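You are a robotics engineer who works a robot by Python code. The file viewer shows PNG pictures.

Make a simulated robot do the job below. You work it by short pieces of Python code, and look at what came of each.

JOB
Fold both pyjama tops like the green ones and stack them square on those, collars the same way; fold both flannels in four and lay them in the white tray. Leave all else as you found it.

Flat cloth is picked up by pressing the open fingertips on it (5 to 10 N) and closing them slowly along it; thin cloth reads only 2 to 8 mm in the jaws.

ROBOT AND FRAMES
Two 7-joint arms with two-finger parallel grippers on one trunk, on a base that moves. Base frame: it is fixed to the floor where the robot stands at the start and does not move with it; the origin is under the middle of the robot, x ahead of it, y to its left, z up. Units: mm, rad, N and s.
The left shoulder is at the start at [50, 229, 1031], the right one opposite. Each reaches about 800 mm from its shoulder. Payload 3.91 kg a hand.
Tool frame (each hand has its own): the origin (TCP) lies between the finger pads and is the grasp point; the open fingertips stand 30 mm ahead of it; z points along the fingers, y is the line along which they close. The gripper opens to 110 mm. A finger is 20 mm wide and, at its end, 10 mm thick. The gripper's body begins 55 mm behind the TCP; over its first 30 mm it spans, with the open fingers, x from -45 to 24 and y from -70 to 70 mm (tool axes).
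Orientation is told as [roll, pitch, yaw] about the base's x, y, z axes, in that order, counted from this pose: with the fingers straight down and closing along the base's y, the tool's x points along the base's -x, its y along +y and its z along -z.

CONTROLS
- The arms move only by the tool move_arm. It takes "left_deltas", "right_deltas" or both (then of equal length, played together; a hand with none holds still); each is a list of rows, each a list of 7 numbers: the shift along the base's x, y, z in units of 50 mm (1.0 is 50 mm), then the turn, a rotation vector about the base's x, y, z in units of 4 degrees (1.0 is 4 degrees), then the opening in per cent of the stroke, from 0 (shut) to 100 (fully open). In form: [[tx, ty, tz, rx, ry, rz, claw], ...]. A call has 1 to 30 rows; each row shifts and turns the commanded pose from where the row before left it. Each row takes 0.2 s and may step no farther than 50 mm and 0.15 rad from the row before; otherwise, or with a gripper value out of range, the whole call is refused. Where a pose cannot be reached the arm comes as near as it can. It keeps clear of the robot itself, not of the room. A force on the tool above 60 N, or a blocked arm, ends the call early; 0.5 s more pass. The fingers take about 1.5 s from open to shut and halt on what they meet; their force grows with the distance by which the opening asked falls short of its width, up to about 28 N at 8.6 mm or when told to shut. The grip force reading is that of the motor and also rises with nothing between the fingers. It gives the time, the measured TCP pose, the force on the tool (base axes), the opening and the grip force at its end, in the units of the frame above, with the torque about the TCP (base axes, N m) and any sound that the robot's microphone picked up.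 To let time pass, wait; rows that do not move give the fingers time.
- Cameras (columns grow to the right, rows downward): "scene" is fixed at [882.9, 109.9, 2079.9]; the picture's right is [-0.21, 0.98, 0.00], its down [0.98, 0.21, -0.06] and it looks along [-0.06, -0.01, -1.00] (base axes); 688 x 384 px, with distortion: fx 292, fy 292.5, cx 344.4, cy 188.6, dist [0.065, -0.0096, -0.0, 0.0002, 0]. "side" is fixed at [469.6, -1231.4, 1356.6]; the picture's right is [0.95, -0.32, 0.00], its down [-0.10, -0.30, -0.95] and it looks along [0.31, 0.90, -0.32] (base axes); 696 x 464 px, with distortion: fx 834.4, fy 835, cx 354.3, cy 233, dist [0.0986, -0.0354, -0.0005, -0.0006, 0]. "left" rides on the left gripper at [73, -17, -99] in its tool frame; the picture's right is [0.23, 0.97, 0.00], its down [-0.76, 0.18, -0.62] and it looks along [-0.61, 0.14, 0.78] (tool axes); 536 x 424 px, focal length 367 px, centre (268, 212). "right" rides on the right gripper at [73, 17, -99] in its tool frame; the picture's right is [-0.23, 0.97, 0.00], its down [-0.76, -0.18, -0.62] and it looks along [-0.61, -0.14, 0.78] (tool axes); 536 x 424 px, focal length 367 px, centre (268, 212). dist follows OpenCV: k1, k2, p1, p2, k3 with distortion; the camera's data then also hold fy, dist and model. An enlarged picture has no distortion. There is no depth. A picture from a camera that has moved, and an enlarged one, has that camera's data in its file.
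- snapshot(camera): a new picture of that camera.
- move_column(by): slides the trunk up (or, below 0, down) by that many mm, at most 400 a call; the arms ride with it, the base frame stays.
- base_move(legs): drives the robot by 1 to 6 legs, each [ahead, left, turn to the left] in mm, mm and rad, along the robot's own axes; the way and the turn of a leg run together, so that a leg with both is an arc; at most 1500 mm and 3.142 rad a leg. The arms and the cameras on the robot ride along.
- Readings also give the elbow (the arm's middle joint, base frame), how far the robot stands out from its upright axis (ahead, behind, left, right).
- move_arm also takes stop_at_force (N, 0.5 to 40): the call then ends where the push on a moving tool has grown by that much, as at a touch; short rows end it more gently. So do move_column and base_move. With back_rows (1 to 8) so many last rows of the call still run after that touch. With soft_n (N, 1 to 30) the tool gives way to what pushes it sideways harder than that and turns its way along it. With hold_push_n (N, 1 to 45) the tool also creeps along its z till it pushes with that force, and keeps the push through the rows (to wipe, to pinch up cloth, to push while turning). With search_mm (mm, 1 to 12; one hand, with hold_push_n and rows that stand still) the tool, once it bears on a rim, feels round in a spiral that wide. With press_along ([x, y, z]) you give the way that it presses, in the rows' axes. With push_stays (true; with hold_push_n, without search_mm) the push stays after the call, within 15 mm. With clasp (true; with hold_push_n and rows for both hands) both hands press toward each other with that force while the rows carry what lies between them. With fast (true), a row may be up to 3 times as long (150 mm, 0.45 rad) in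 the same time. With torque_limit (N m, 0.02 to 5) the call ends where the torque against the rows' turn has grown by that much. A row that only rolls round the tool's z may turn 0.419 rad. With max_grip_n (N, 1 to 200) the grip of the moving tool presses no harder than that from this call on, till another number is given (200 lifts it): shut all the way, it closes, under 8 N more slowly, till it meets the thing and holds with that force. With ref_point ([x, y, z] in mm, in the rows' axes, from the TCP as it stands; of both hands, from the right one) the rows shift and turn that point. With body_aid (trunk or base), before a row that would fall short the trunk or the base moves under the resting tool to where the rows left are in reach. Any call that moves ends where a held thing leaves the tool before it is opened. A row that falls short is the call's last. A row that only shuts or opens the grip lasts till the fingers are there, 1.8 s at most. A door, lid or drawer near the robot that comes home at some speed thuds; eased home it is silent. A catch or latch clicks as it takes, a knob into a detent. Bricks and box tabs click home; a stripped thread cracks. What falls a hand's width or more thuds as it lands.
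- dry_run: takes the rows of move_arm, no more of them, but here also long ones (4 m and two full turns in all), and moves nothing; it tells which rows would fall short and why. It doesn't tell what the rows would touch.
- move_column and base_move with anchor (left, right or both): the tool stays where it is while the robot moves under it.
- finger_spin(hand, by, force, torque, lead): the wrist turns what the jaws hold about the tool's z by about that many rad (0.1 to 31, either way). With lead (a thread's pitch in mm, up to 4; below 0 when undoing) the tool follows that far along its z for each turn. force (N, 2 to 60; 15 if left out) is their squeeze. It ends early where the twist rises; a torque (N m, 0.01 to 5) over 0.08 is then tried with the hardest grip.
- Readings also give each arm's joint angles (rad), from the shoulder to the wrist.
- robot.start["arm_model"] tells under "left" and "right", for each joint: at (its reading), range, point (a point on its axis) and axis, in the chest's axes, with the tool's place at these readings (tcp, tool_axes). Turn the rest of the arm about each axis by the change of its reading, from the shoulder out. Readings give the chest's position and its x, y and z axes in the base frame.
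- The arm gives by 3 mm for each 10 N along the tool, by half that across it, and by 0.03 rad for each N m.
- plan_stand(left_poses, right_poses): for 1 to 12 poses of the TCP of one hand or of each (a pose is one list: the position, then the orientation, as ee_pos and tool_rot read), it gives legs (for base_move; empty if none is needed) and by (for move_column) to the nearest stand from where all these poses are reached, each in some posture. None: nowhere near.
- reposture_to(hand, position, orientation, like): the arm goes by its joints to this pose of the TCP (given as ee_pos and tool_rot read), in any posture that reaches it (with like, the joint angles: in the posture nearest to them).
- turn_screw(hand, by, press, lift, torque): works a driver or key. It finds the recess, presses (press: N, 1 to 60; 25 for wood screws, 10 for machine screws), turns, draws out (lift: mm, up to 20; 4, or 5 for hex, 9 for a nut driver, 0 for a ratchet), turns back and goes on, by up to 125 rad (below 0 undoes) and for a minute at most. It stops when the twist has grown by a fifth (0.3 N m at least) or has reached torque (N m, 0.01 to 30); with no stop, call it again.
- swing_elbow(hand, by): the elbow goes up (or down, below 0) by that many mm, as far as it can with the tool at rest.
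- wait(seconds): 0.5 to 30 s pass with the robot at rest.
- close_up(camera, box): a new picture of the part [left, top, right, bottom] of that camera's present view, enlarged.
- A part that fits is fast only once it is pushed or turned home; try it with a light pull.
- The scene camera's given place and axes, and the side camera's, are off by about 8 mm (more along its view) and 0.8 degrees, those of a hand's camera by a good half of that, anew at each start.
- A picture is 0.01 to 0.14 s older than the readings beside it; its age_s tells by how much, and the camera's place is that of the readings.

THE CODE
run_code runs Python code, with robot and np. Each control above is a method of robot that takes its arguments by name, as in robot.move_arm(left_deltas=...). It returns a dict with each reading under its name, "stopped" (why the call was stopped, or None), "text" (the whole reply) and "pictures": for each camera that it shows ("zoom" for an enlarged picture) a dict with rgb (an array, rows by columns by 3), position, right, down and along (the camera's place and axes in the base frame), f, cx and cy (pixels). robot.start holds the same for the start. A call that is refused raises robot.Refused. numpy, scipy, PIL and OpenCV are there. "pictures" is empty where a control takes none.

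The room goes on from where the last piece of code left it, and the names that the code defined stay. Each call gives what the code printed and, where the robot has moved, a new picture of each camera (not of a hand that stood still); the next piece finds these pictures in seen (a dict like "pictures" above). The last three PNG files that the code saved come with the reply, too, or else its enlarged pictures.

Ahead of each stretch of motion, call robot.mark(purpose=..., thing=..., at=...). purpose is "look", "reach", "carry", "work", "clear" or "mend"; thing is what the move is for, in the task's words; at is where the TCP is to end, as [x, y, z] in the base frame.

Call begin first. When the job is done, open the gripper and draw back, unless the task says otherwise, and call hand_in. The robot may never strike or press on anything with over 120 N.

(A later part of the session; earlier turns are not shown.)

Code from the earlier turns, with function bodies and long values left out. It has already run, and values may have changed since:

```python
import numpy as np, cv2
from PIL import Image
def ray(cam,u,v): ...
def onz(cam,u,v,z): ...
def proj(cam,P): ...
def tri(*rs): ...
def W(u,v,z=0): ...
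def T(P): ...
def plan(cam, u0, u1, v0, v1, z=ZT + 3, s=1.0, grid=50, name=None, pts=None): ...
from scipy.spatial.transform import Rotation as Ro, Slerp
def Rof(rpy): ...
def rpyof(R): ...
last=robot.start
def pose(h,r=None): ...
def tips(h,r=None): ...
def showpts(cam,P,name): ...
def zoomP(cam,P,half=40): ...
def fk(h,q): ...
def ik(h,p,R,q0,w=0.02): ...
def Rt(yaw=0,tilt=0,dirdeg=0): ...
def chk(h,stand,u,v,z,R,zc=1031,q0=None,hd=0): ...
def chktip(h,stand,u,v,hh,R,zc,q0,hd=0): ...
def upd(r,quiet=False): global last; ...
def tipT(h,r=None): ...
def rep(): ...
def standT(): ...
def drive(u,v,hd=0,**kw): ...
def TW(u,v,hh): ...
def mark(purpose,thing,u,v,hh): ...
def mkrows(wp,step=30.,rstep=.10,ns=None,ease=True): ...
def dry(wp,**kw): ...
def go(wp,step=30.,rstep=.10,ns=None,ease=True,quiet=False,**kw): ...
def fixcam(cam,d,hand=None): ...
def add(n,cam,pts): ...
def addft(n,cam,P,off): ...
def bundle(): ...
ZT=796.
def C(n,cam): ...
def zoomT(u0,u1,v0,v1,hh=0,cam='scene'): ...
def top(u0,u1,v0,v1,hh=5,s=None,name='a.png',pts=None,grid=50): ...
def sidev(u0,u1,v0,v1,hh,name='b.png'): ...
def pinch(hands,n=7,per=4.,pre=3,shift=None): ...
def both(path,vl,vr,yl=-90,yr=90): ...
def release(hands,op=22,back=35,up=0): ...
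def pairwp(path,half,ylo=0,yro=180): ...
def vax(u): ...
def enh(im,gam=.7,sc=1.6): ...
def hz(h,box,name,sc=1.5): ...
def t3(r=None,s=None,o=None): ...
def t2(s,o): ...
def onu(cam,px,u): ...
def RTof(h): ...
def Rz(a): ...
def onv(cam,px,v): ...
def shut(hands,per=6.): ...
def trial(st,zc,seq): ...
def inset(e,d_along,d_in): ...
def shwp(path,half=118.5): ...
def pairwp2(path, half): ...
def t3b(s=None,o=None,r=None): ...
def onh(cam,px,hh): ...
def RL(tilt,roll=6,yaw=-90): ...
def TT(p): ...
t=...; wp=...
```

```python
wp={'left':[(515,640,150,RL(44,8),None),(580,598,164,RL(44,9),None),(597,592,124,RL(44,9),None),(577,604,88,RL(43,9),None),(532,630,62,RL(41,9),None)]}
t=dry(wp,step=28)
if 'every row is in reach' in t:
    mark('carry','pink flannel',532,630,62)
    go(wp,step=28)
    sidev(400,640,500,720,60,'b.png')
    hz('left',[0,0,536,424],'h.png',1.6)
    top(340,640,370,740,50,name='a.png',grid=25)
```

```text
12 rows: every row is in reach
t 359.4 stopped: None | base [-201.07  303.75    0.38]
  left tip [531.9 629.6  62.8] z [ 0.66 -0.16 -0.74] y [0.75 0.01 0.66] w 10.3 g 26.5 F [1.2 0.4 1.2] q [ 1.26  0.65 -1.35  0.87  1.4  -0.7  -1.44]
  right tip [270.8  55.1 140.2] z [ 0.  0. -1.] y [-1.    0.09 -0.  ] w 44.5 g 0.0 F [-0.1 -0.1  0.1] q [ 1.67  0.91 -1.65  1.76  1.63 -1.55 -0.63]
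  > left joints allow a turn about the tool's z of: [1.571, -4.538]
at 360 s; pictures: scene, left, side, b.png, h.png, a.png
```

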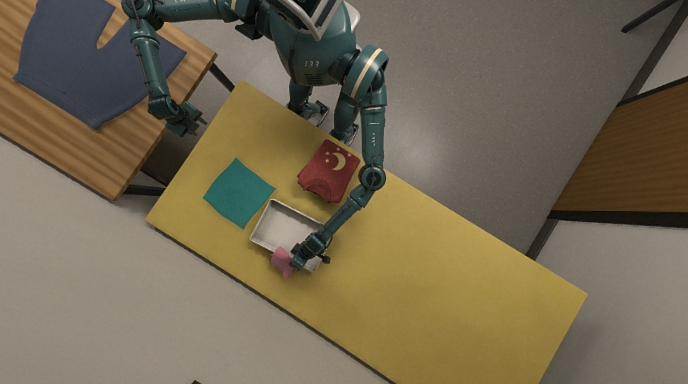

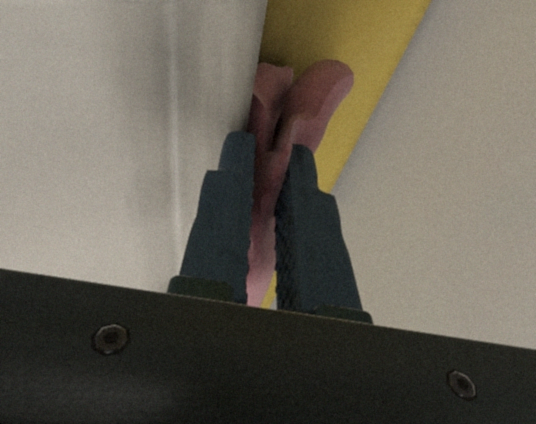

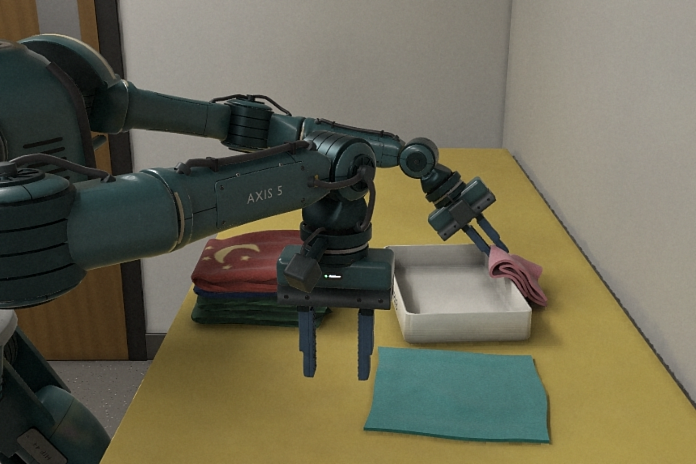

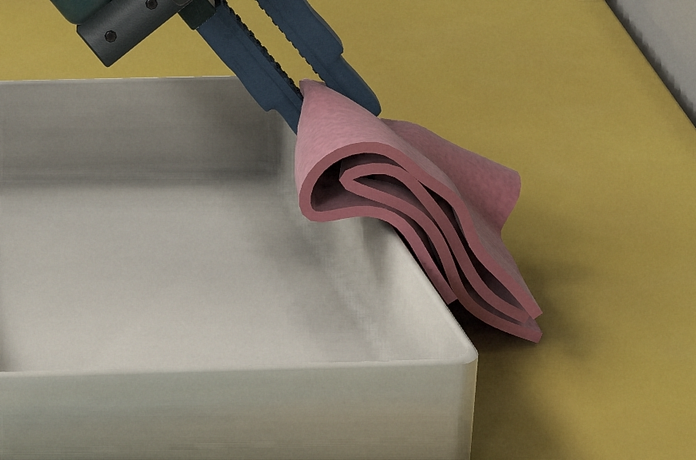

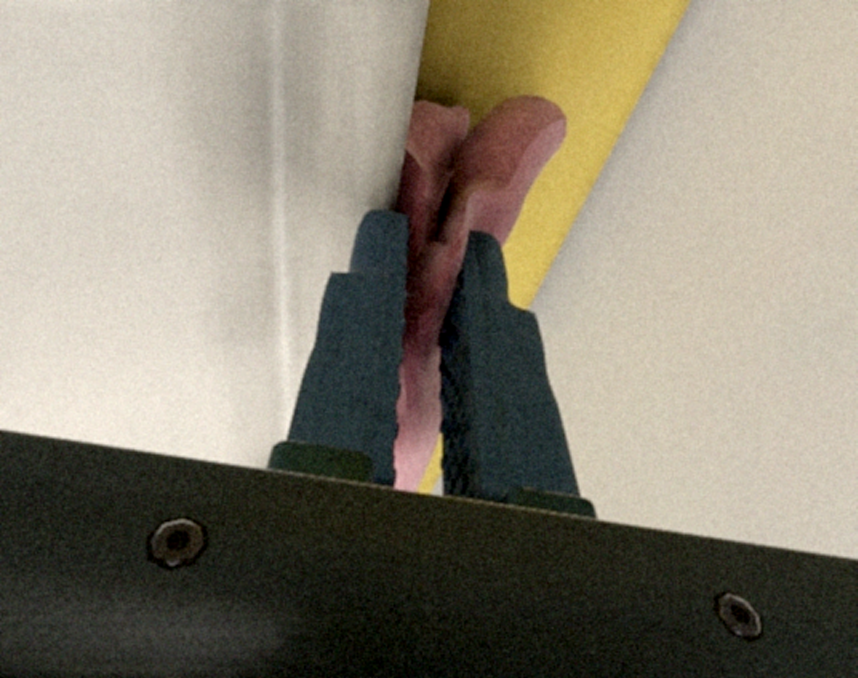

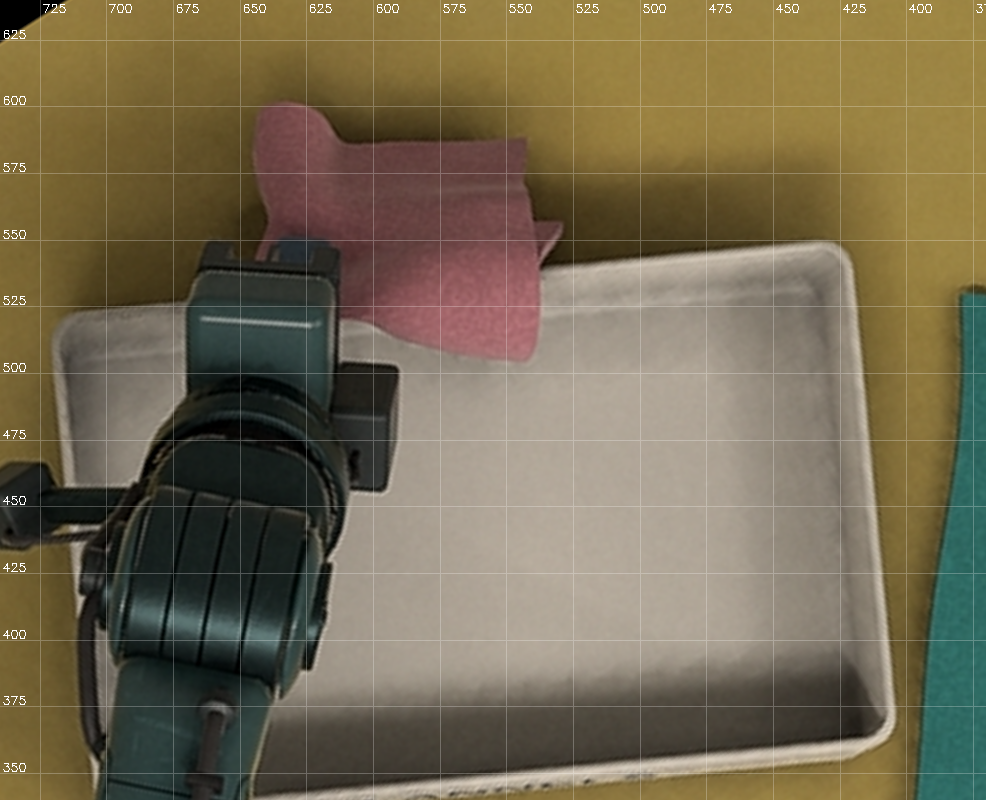

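```python
zs=sidev(330,580,400,440,30,'b.png')
zt=zoomT(320,580,390,740);Image.fromarray(zt['rgb']).save('a.png')
hz('left',[170,40,370,200],'h.png',1.6)
```

```text
at 360 s; pictures: b.png, a.png, h.png
```

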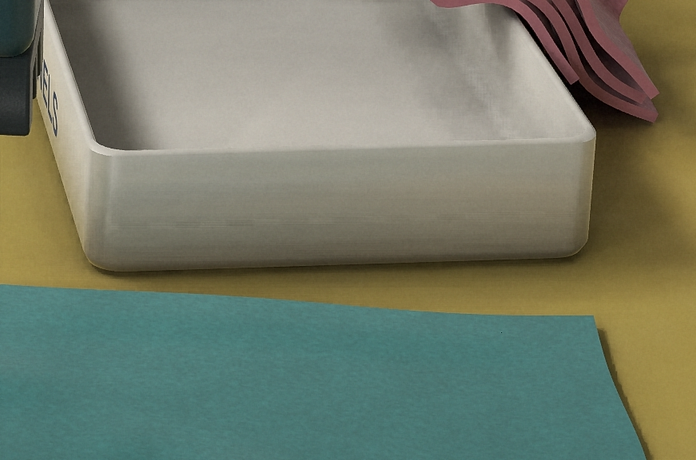

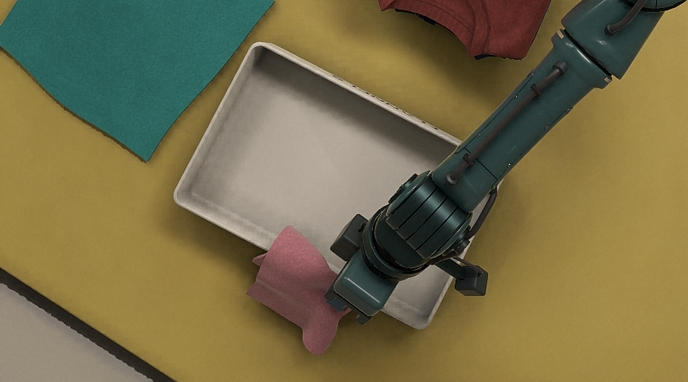

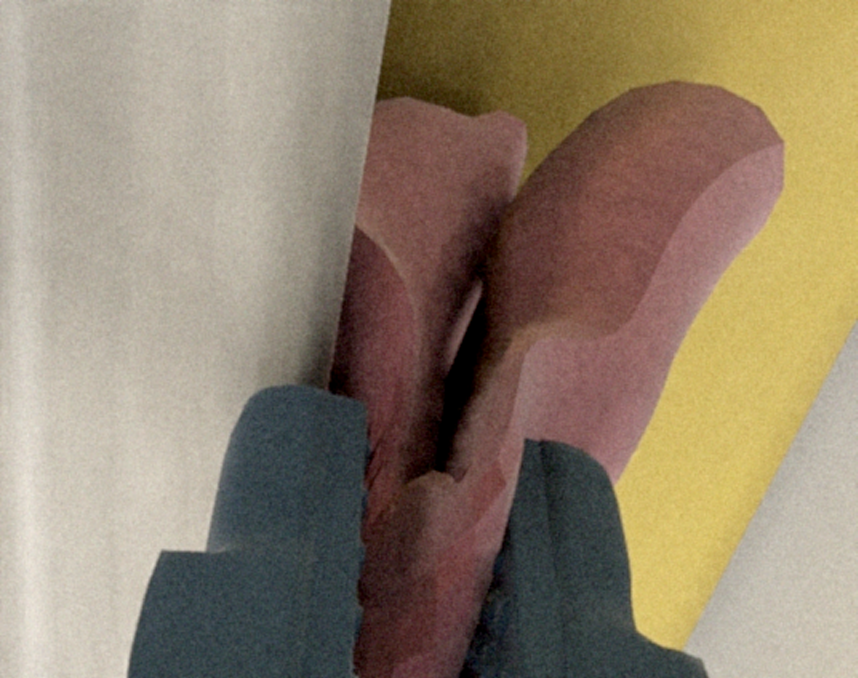

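```python
b=onz(zs,340,265,ZT);print('bottom',TT(b))
for dv in (0,-2,-5): print('top',np.round(onv(zs,(340,146),T(b)[1]+dv),1))
p,e=tri(ray(zs,592,138),ray(zt,176,197));print(TT(p),e)
p,e=tri(ray(zs,95,151),ray(zt,256,44));print(TT(p),e)
for nm,px in dict(FR=(176,197),NR=(256,44),FL=(424,327)).items(): print(nm,TT(onz(zt,*px,ZT+52)))
```

```text
bottom [455.1 420.7   0. ]
top [452.7 420.7  48.4]
top [452.5 418.7  49.3]
top [452.1 415.7  50.7]
[545.3 426.   50.2] [np.float64(0.876342435475565), np.float64(0.8763424354756187)]
[363.7 408.5  51. ] [np.float64(1.7648484367453794), np.float64(1.764848436745204)]
FR [544.  426.5  52. ]
NR [365.3 408.7  52. ]
FL [516.5 718.1  52. ]
at 360 s; pictures: none, as the robot has not moved
```

```python
def RL(tilt,roll=6,yaw=-90): return Rt(yaw,tilt,yaw+90)@Ro.from_euler('y',-roll,degrees=True).as_matrix()
wp={'left':[(532,631,84,RL(43,10),None),(518,636,103,RL(45,11,-88),None),(494,644,98,RL(45,11,-86),None)]}
t=dry(wp,step=16)
if 'every row is in reach' in t:
    mark('mend','pink flannel',494,644,98)
    go(wp,step=16)
    sidev(380,620,500,720,60,'b.png')
    hz('left',[0,0,536,424],'h.png',1.6)
    top(320,620,370,740,50,name='a.png',grid=25)
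```

```text
6 rows: every row is in reach
t 361.5 stopped: None | base [-201.07  303.75    0.38]
  left tip [493.6 643.8  97.4] z [ 0.7  -0.15 -0.7 ] y [0.71 0.04 0.7 ] w 10.3 g 26.7 F [0.2 0.3 0.3] q [ 1.26  0.86 -1.35  1.22  1.25 -0.7  -1.18]
  right tip [270.9  55.2 140.2] z [ 0.  0. -1.] y [-1.    0.09 -0.  ] w 44.5 g 0.1 F [0.  0.2 0. ] q [ 1.67  0.91 -1.66  1.76  1.63 -1.55 -0.63]
  > left joints allow a turn about the tool's z of: [1.745, -4.363]
at 362 s; pictures: scene, left, side, b.png, h.png, a.png
```

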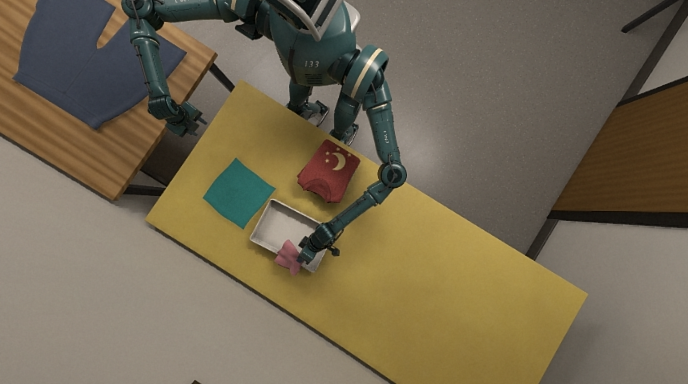

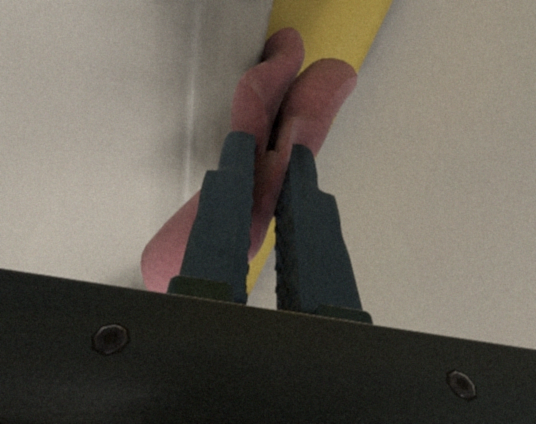

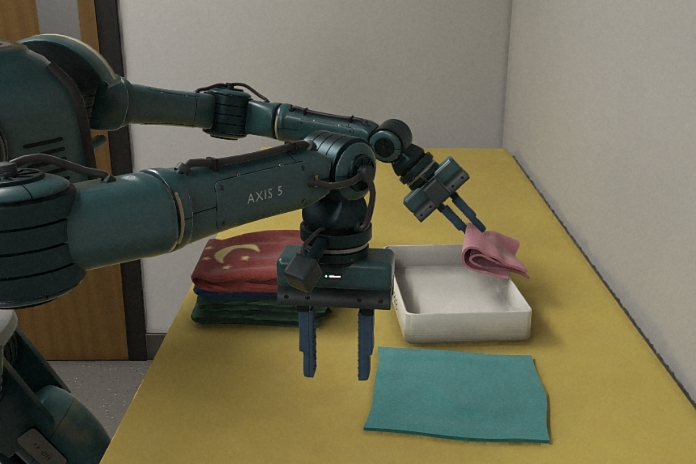

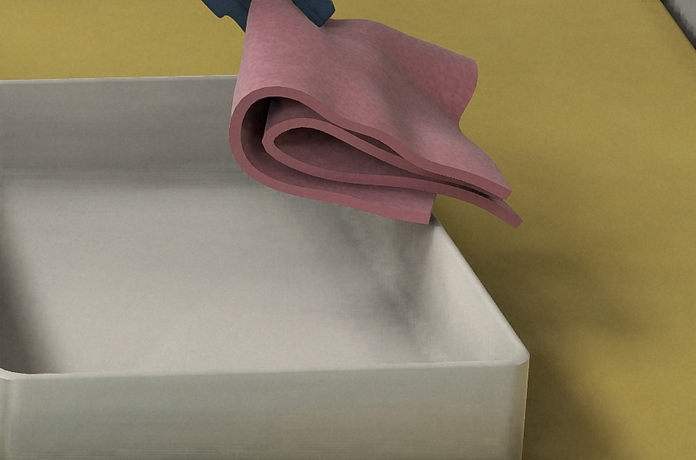

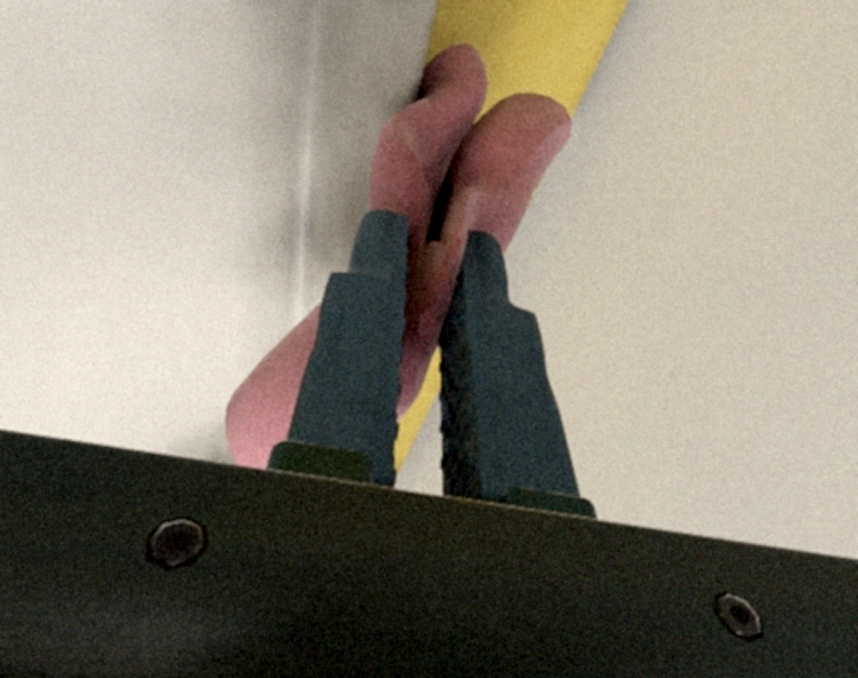

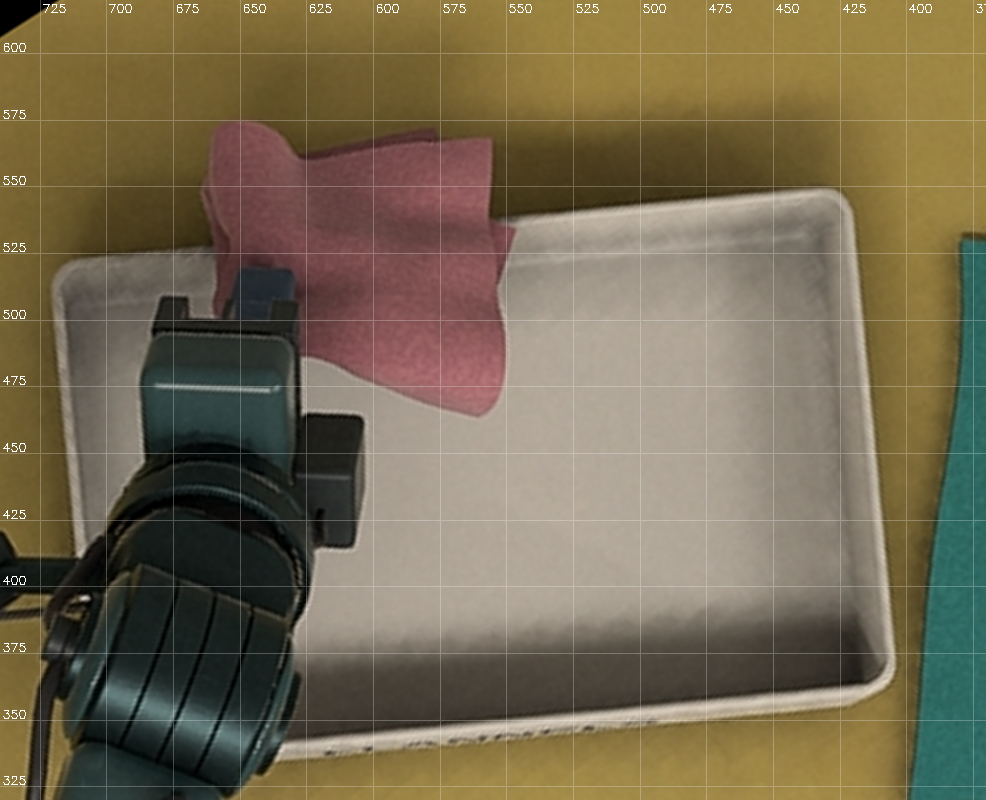

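```python
wp={'left':[(479,648,73,RL(42,10,-85),None),(461,652,49,RL(36,8,-85),None),(440,656,31,RL(31,5,-85),None),(420,657,22,RL(28,2,-85),None)]}
t=dry(wp,step=16)
if 'every row is in reach' in t:
    mark('carry','pink flannel',420,657,22)
    go(wp,step=16)
    sidev(340,560,540,700,20,'b.png')
    hz('left',[0,0,536,424],'h.png',1.6)
    top(320,620,370,740,15,name='a.png',grid=25)
```

```text
8 rows: every row is in reach
t 363.6 stopped: None | base [-200.98  303.79    0.38]
  left tip [422.  656.8  26.3] z [ 0.48  0.01 -0.88] y [0.87 0.08 0.48] w 10.4 g 27.1 F [ 1.9 -0.   6.1] q [ 1.23  0.9  -1.45  1.35  1.13 -0.94 -0.94]
  right tip [270.5  55.  140.3] z [ 0.  0. -1.] y [-1.    0.09 -0.  ] w 44.5 g 0.1 F [ 0.1 -0.1 -0.1] q [ 1.67  0.91 -1.66  1.76  1.63 -1.55 -0.63]
  > left joints allow a turn about the tool's z of: [2.094, -5.411]
at 364 s; pictures: scene, left, side, b.png, h.png, a.png
```

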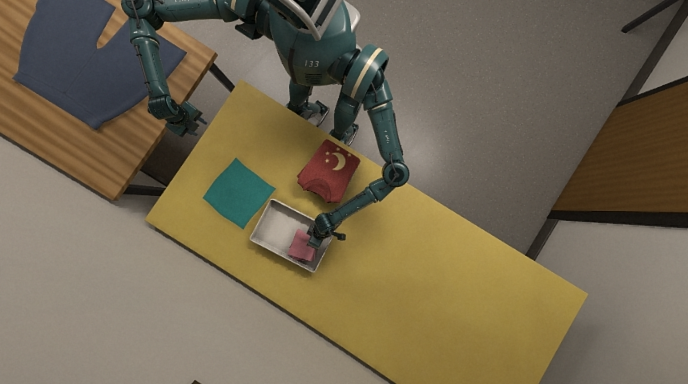

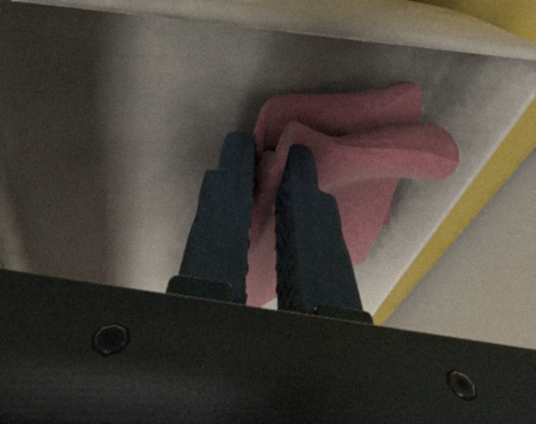

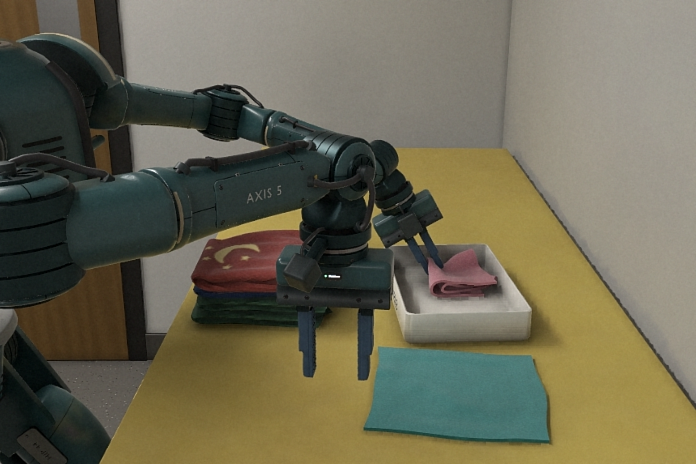

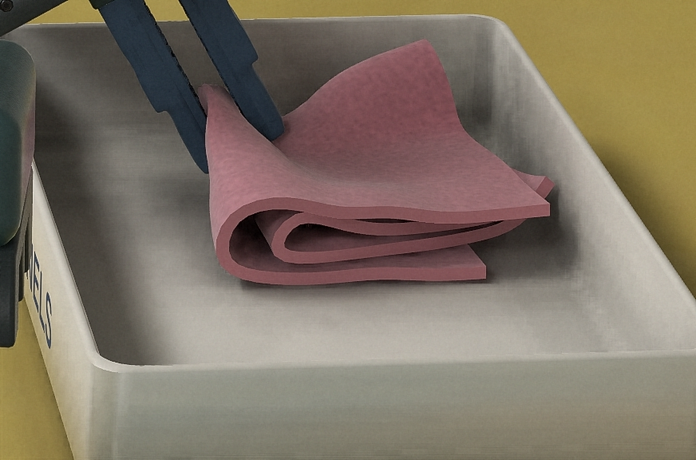

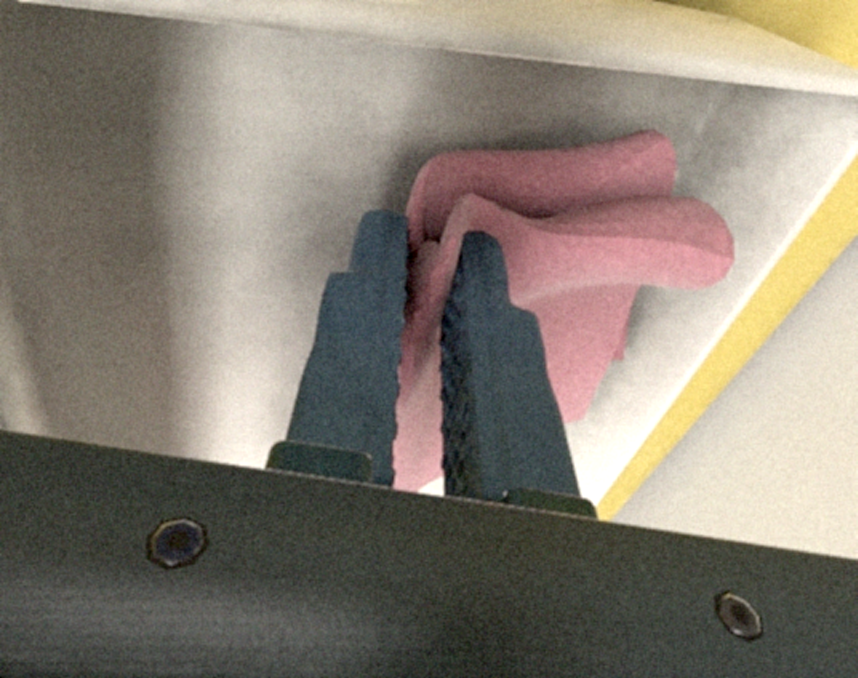

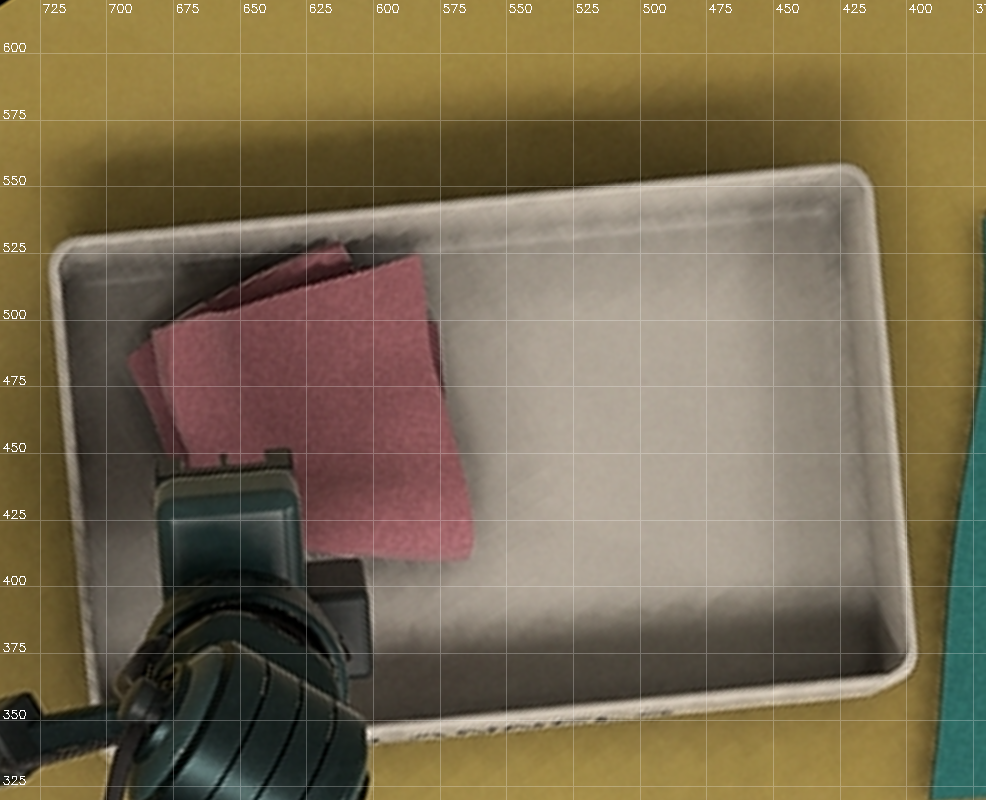

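```python
print([l for l in last['text'].split('\n') if 'left_torque' in l])
mark('clear','pink flannel',392,655,88)
wp=release(['left'],30,40)
wp['left'].append((392,655,92,RL(22,0,-85),30))
go(wp,step=22)
sidev(340,560,540,700,20,'b.png')
hz('left',[0,0,536,424],'h.png',1.6)
top(320,620,370,740,15,name='a.png',grid=25)
```

```text
['left_torque: [-0.11, -0.28, -0.02]']
t 366.9 stopped: None | base [-201.07  303.75    0.38]
  left tip [389.3 655.7  85.1] z [ 0.36  0.03 -0.93] y [0.93 0.08 0.36] w 30.2 g 0.0 F [0.2 0.5 0.5] q [ 1.35  0.95 -1.41  1.46  1.23 -1.23 -0.95]
  right tip [270.8  55.2 140.3] z [ 0.  0. -1.] y [-1.    0.09 -0.  ] w 44.5 g 0.0 F [-0.  -0.2 -0.1] q [ 1.67  0.91 -1.66  1.76  1.63 -1.55 -0.63]
  > left joints allow a turn about the tool's z of: [2.094, -4.014]
at 367 s; pictures: scene, left, side, b.png, h.png, a.png
```

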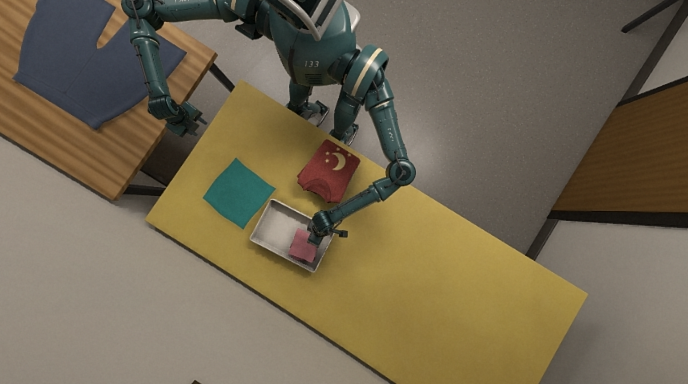

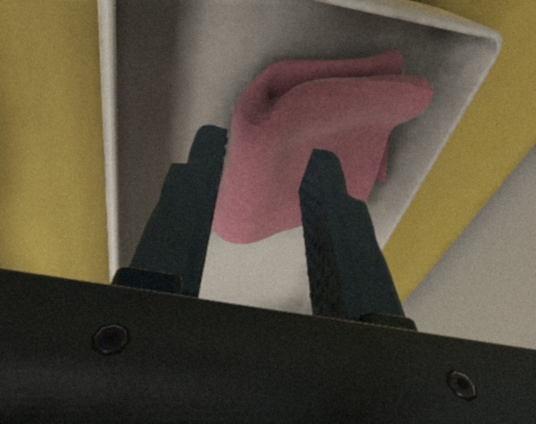

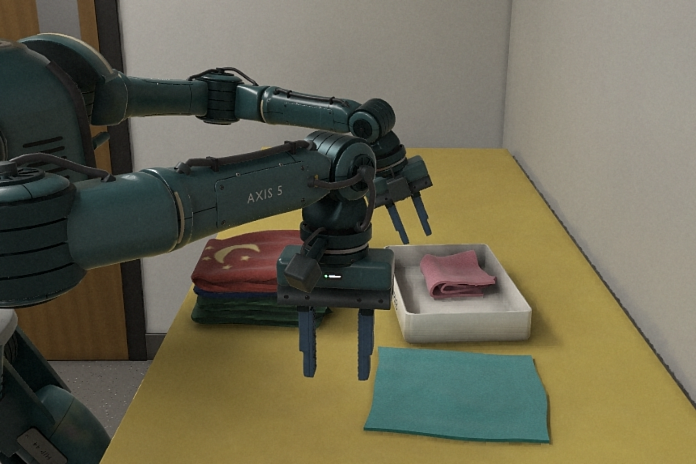

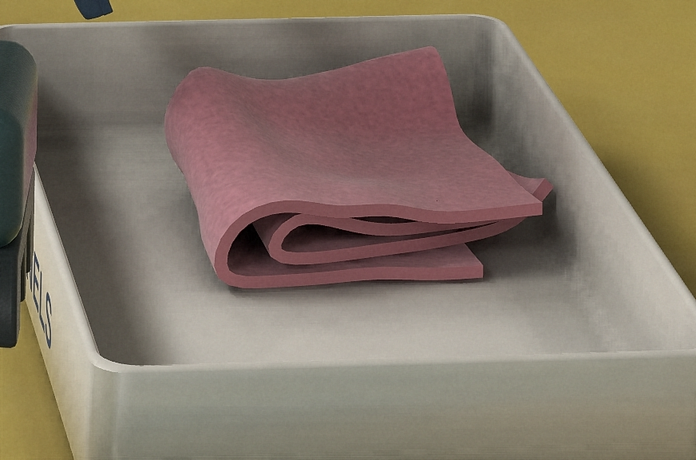

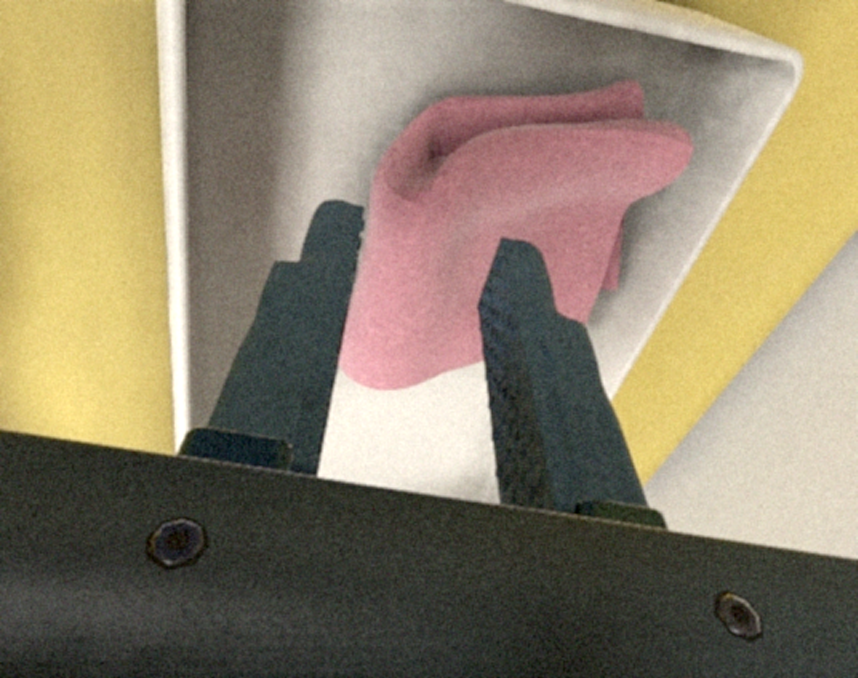

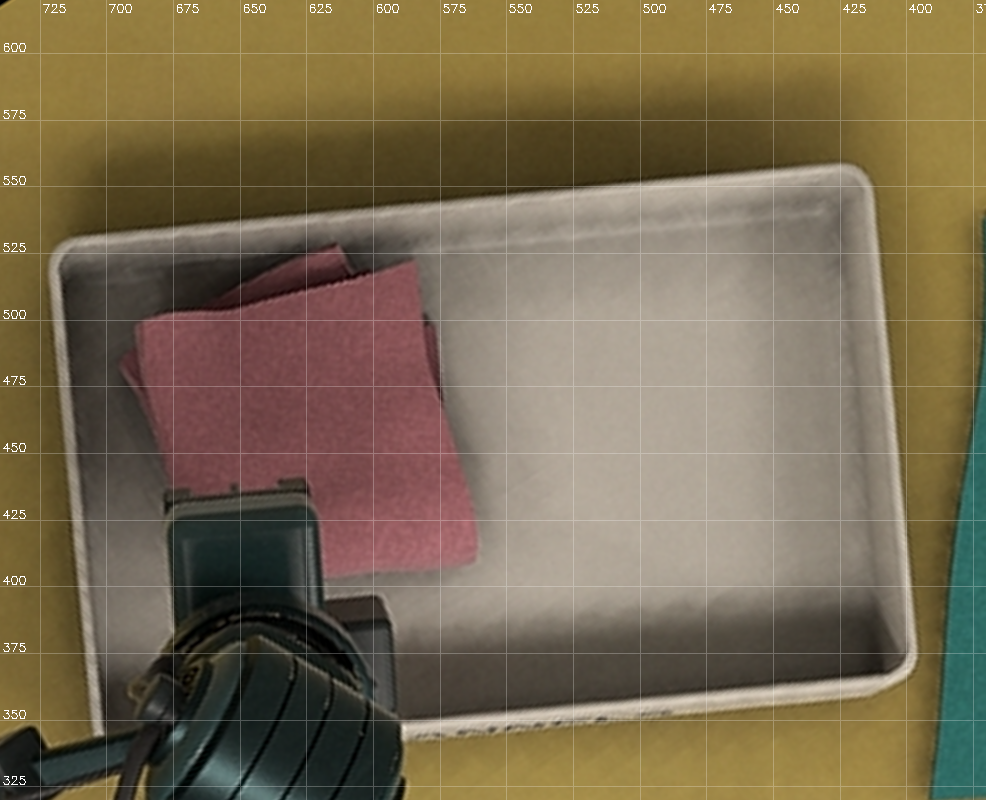

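```python
zs=sidev(340,560,540,700,20,'b.png')
z=C('left',robot.snapshot(camera='left')['pictures']['left'])
p,e=tri(ray(zs,433,50),ray(z,430,86));print('top fold corner',TT(p),e)
for vv in (640,655,670): print('ridge',np.round(onv(zs,(200,68),vv),1),'mid',np.round(onv(zs,(290,79),vv+10),1))
for vv in (565,575,585): print('open end',np.round(onv(zs,(275,200),vv),1),np.round(onv(zs,(275,288),vv),1),np.round(onv(zs,(541,202),vv+18),1))
hz('left',[200,20,470,260],'h.png',1.8)
```

```text
top fold corner [492.7 691.5  47.9] [np.float64(0.1454880641798704), np.float64(0.1454880641802979)]
ridge [406.3 640.   59.2] mid [438.3 650.   51.8]
ridge [407.4 655.   53.7] mid [439.8 665.   46.3]
ridge [408.6 670.   48.2] mid [441.3 680.   40.7]
open end [426.6 565.   40.8] [427.8 565.    9.5] [516.7 583.   33.9]
open end [427.6 575.   36.8] [428.8 575.    5.2] [518.3 593.   29.8]
open end [428.6 585.   32.7] [429.8 585.    0.9] [520.  603.   25.8]
at 367 s; pictures: b.png, h.png
```

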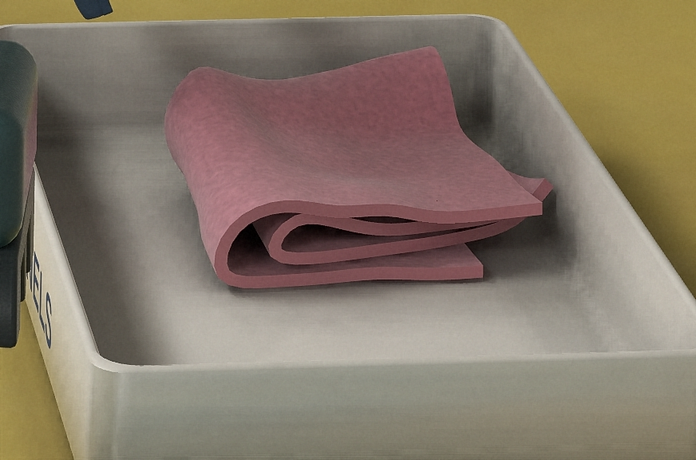

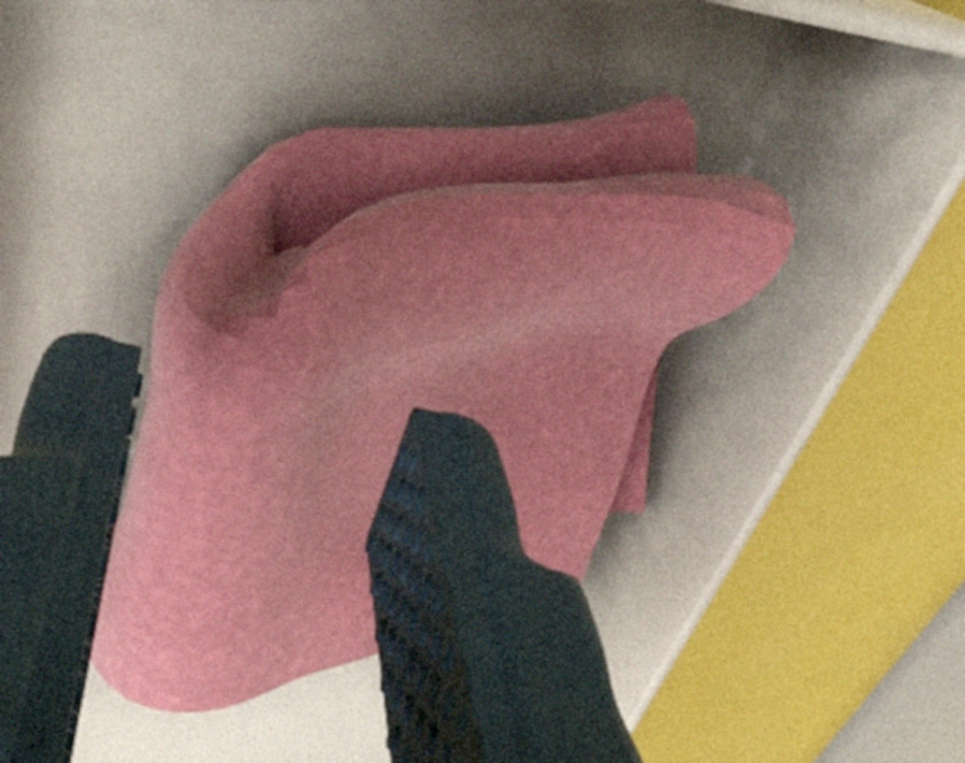

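```python
Rp=Rt(-75,7,10)
wp={'left':[(425,662,80,Rt(-80,14,8),48),(449,667,62,Rp,58)]}
t=dry({'left':wp['left']+[(449,667,22,Rp,58)]})
if 'every row is in reach' in t:
    mark('work','pink flannel',449,667,24)
    go(wp,step=28,quiet=True)
    go({'left':[(449,667,22,Rp,58)]},step=8,ease=False,stop_at_force=7)
    sidev(340,560,540,700,20,'b.png')
    hz('left',[100,20,470,300],'h.png',1.6)
```

```text
6 rows: every row is in reach
t 370.8 stopped: stopped in row 6 (left hand): the force on the tool changed by as much as was asked; the commanded pose now lies on the row's line, as far along as the tool got | base [-201.07  303.75    0.38]
  left tip [449.5 666.3  29.1] z [ 0.12  0.02 -0.99] y [0.96 0.26 0.12] w 57.8 g 0.0 F [0.3 0.9 4. ] q [ 1.35  0.46 -1.37  0.52  1.36 -1.33 -1.26]
  right tip [270.4  55.1 140.2] z [ 0.  0. -1.] y [-1.    0.09 -0.  ] w 44.5 g 0.0 F [-0.4  0.1  0.3] q [ 1.67  0.91 -1.66  1.76  1.63 -1.55 -0.63]
  > left joints allow a turn about the tool's z of: [1.745, -4.189]
  > stopped in row 6 (left hand): the force on the tool changed by as much as was asked; the commanded pose now lies on the row's line, as far along as the tool got
at 371 s; pictures: scene, left, side, b.png, h.png
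```

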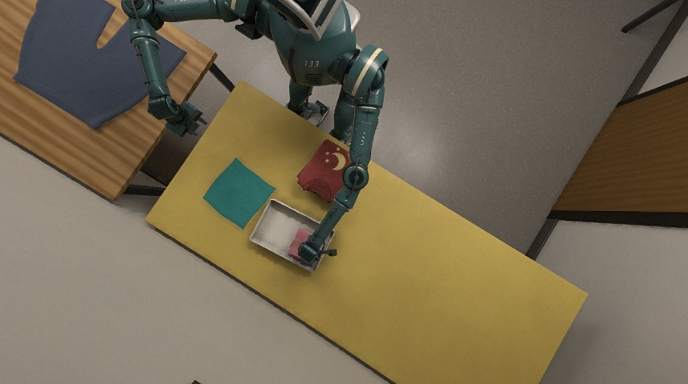

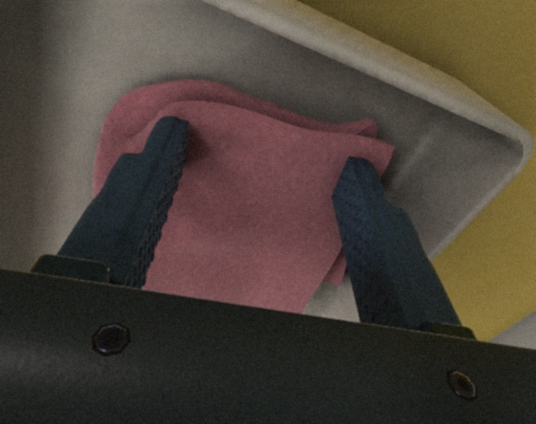

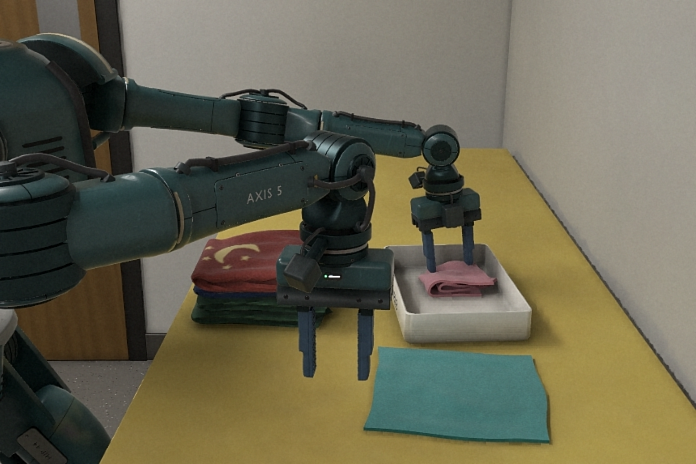

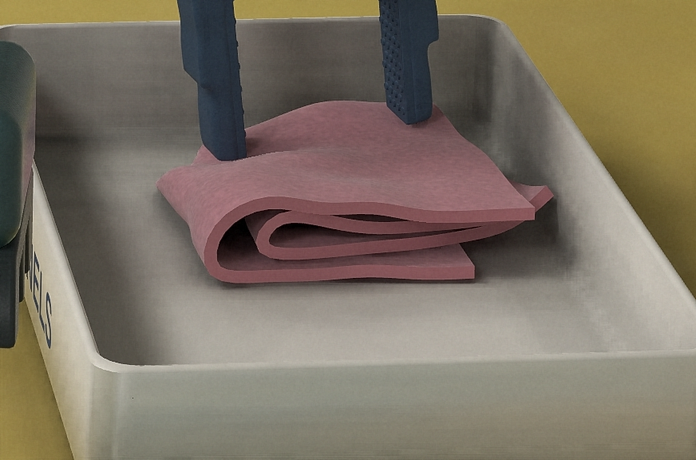

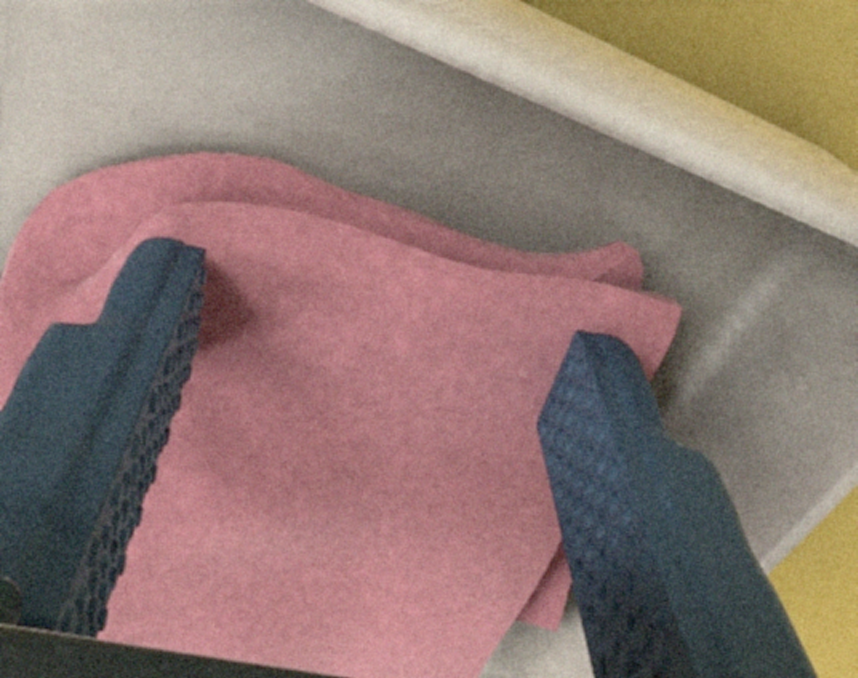

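```python
Rn=Rt(-90,0)
wp={'left':[(446,666,66,Rp,58),(400,660,88,Rt(-82,4,8),36),(330,651,80,Rn,12),(315,650,58,Rn,10),(315,650,33,Rn,10)]}
t=dry(wp,step=28)
if 'every row is in reach' in t:
    mark('mend','white tray',358,653,33)
    r=go(wp,step=28)
    if not r['stopped']:
        go({'left':[(358,654,33,Rn,10)]},step=10,stop_at_force=10)
    sidev(340,600,540,700,20,'b.png')
    top(320,620,370,740,50,name='a.png',grid=25)
```

```text
9 rows: every row is in reach
t 373.2 stopped: None | base [-201.07  303.75    0.38]
  left tip [314.9 650.9  30.7] z [-0. -0. -1.] y [ 1.   -0.01  0.  ] w 9.9 g 0.0 F [0.3 0.4 0.3] q [ 1.25  0.92 -1.39  1.39  1.4  -1.47 -1.12]
  right tip [270.9  55.2 140.3] z [ 0.  0. -1.] y [-1.    0.09 -0.  ] w 44.5 g 0.1 F [ 0.  -0.3  0. ] q [ 1.67  0.91 -1.66  1.76  1.63 -1.55 -0.63]
  > left joints allow a turn about the tool's z of: [1.745, -4.189]
t 375.4 stopped: None | base [-201.07  303.75    0.38]
  left tip [357.9 653.7  34. ] z [-0. -0. -1.] y [ 1.  0. -0.] w 9.9 g 0.0 F [-0.1  0.4  0. ] q [ 1.29  0.78 -1.37  1.14  1.4  -1.48 -1.23]
  right tip [270.9  55.1 140.2] z [ 0.  0. -1.] y [-1.    0.09 -0.  ] w 44.5 g 0.1 F [ 0.1 -0.2  0. ] q [ 1.67  0.91 -1.66  1.76  1.63 -1.55 -0.63]
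  > left joints allow a turn about the tool's z of: [1.745, -4.189]
at 375 s; pictures: scene, left, side, b.png, a.png
```

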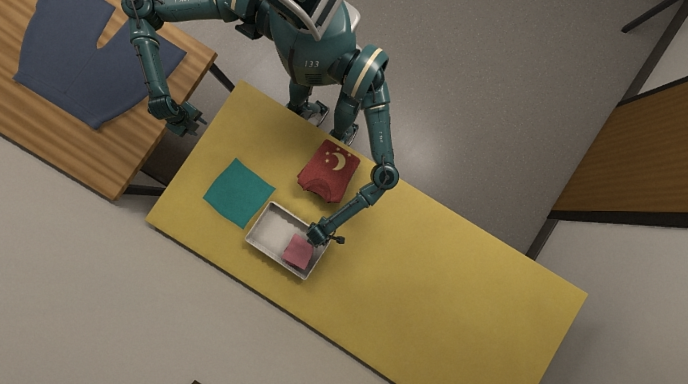

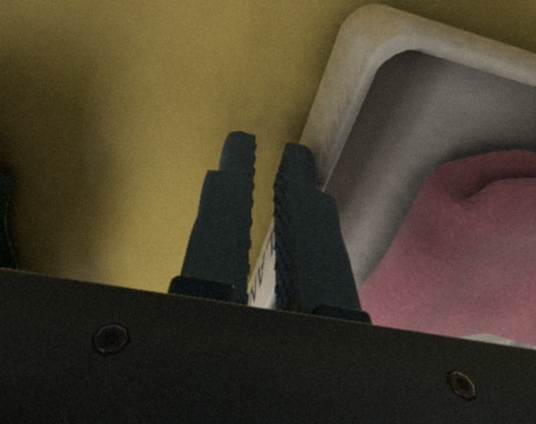

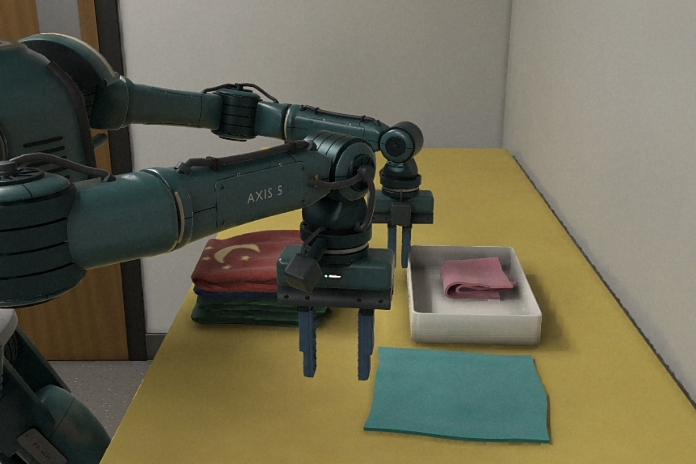

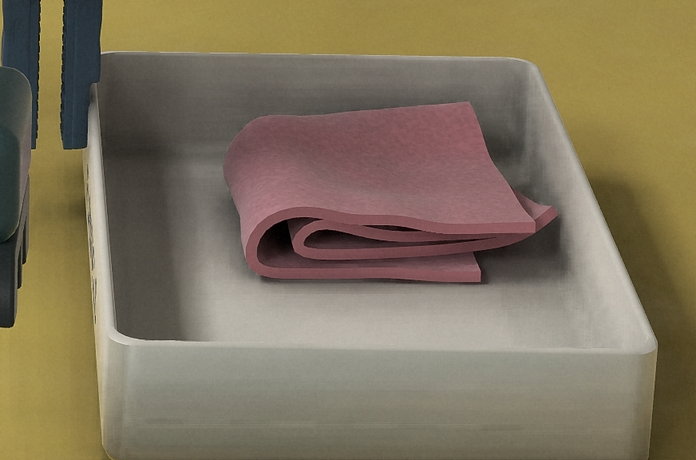

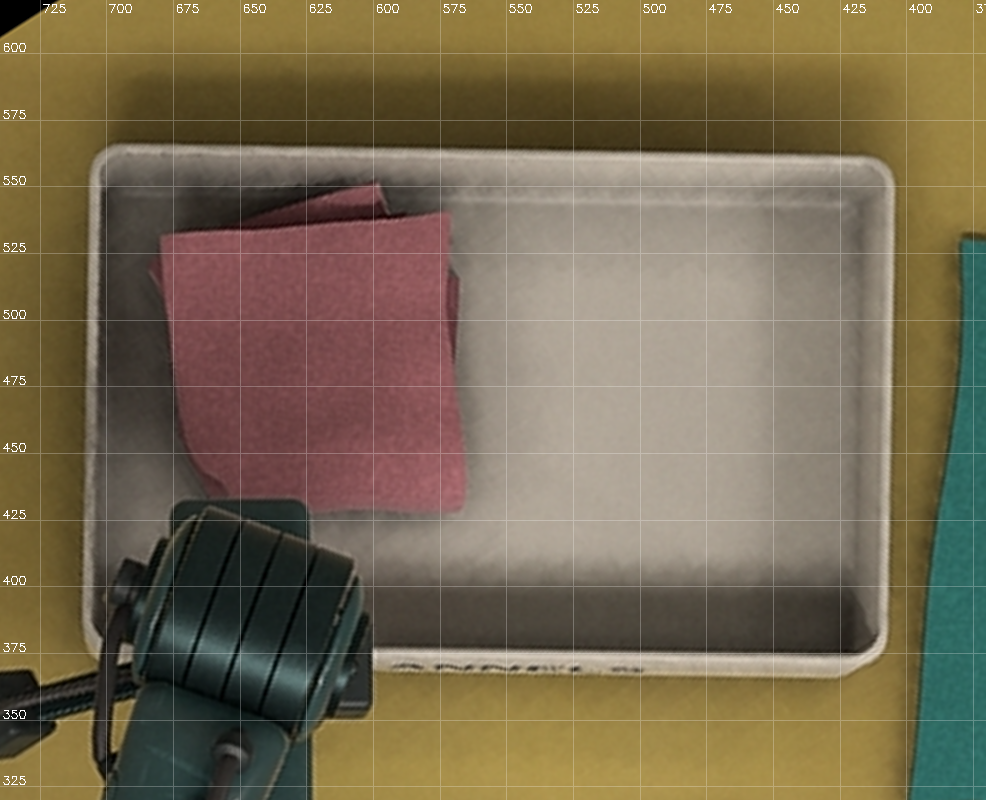

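```python
z=top(270,570,120,420,3,name='a.png',grid=25)
im=z['rgb'].astype(float)
m=((im[...,1]-im[...,0])>18).astype(np.uint8)
cs,_=cv2.findContours(m,cv2.RETR_EXTERNAL,cv2.CHAIN_APPROX_NONE);c=max(cs,key=len)[:,0,:]
P=np.array([T(onz(z,x,y,ZT+3))[:2] for x,y in c])
cor=[P[np.argmax(P@np.array(d))] for d in [(-1,-1),(-1,1),(1,1),(1,-1)]];print(np.round(cor,1))
L=(cor[1]+cor[2])/2;Rr=(cor[0]+cor[3])/2;print(L,Rr,np.degrees(np.arctan2(*(L-Rr))))
for q in (L,Rr):
    s=P[(abs(P[:,0]-q[0])<4)&(abs(P[:,1]-q[1])<25)];print(s.mean(0))
```

```text
[[302.5 169.8]
 [321.4 387.9]
 [540.9 366.8]
 [521.8 149.2]]
[431.13 377.37] [412.14 159.47] 4.9792638419047925
[431.16 377.02]
[412.49 152.49]
at 375 s; pictures: a.png
```

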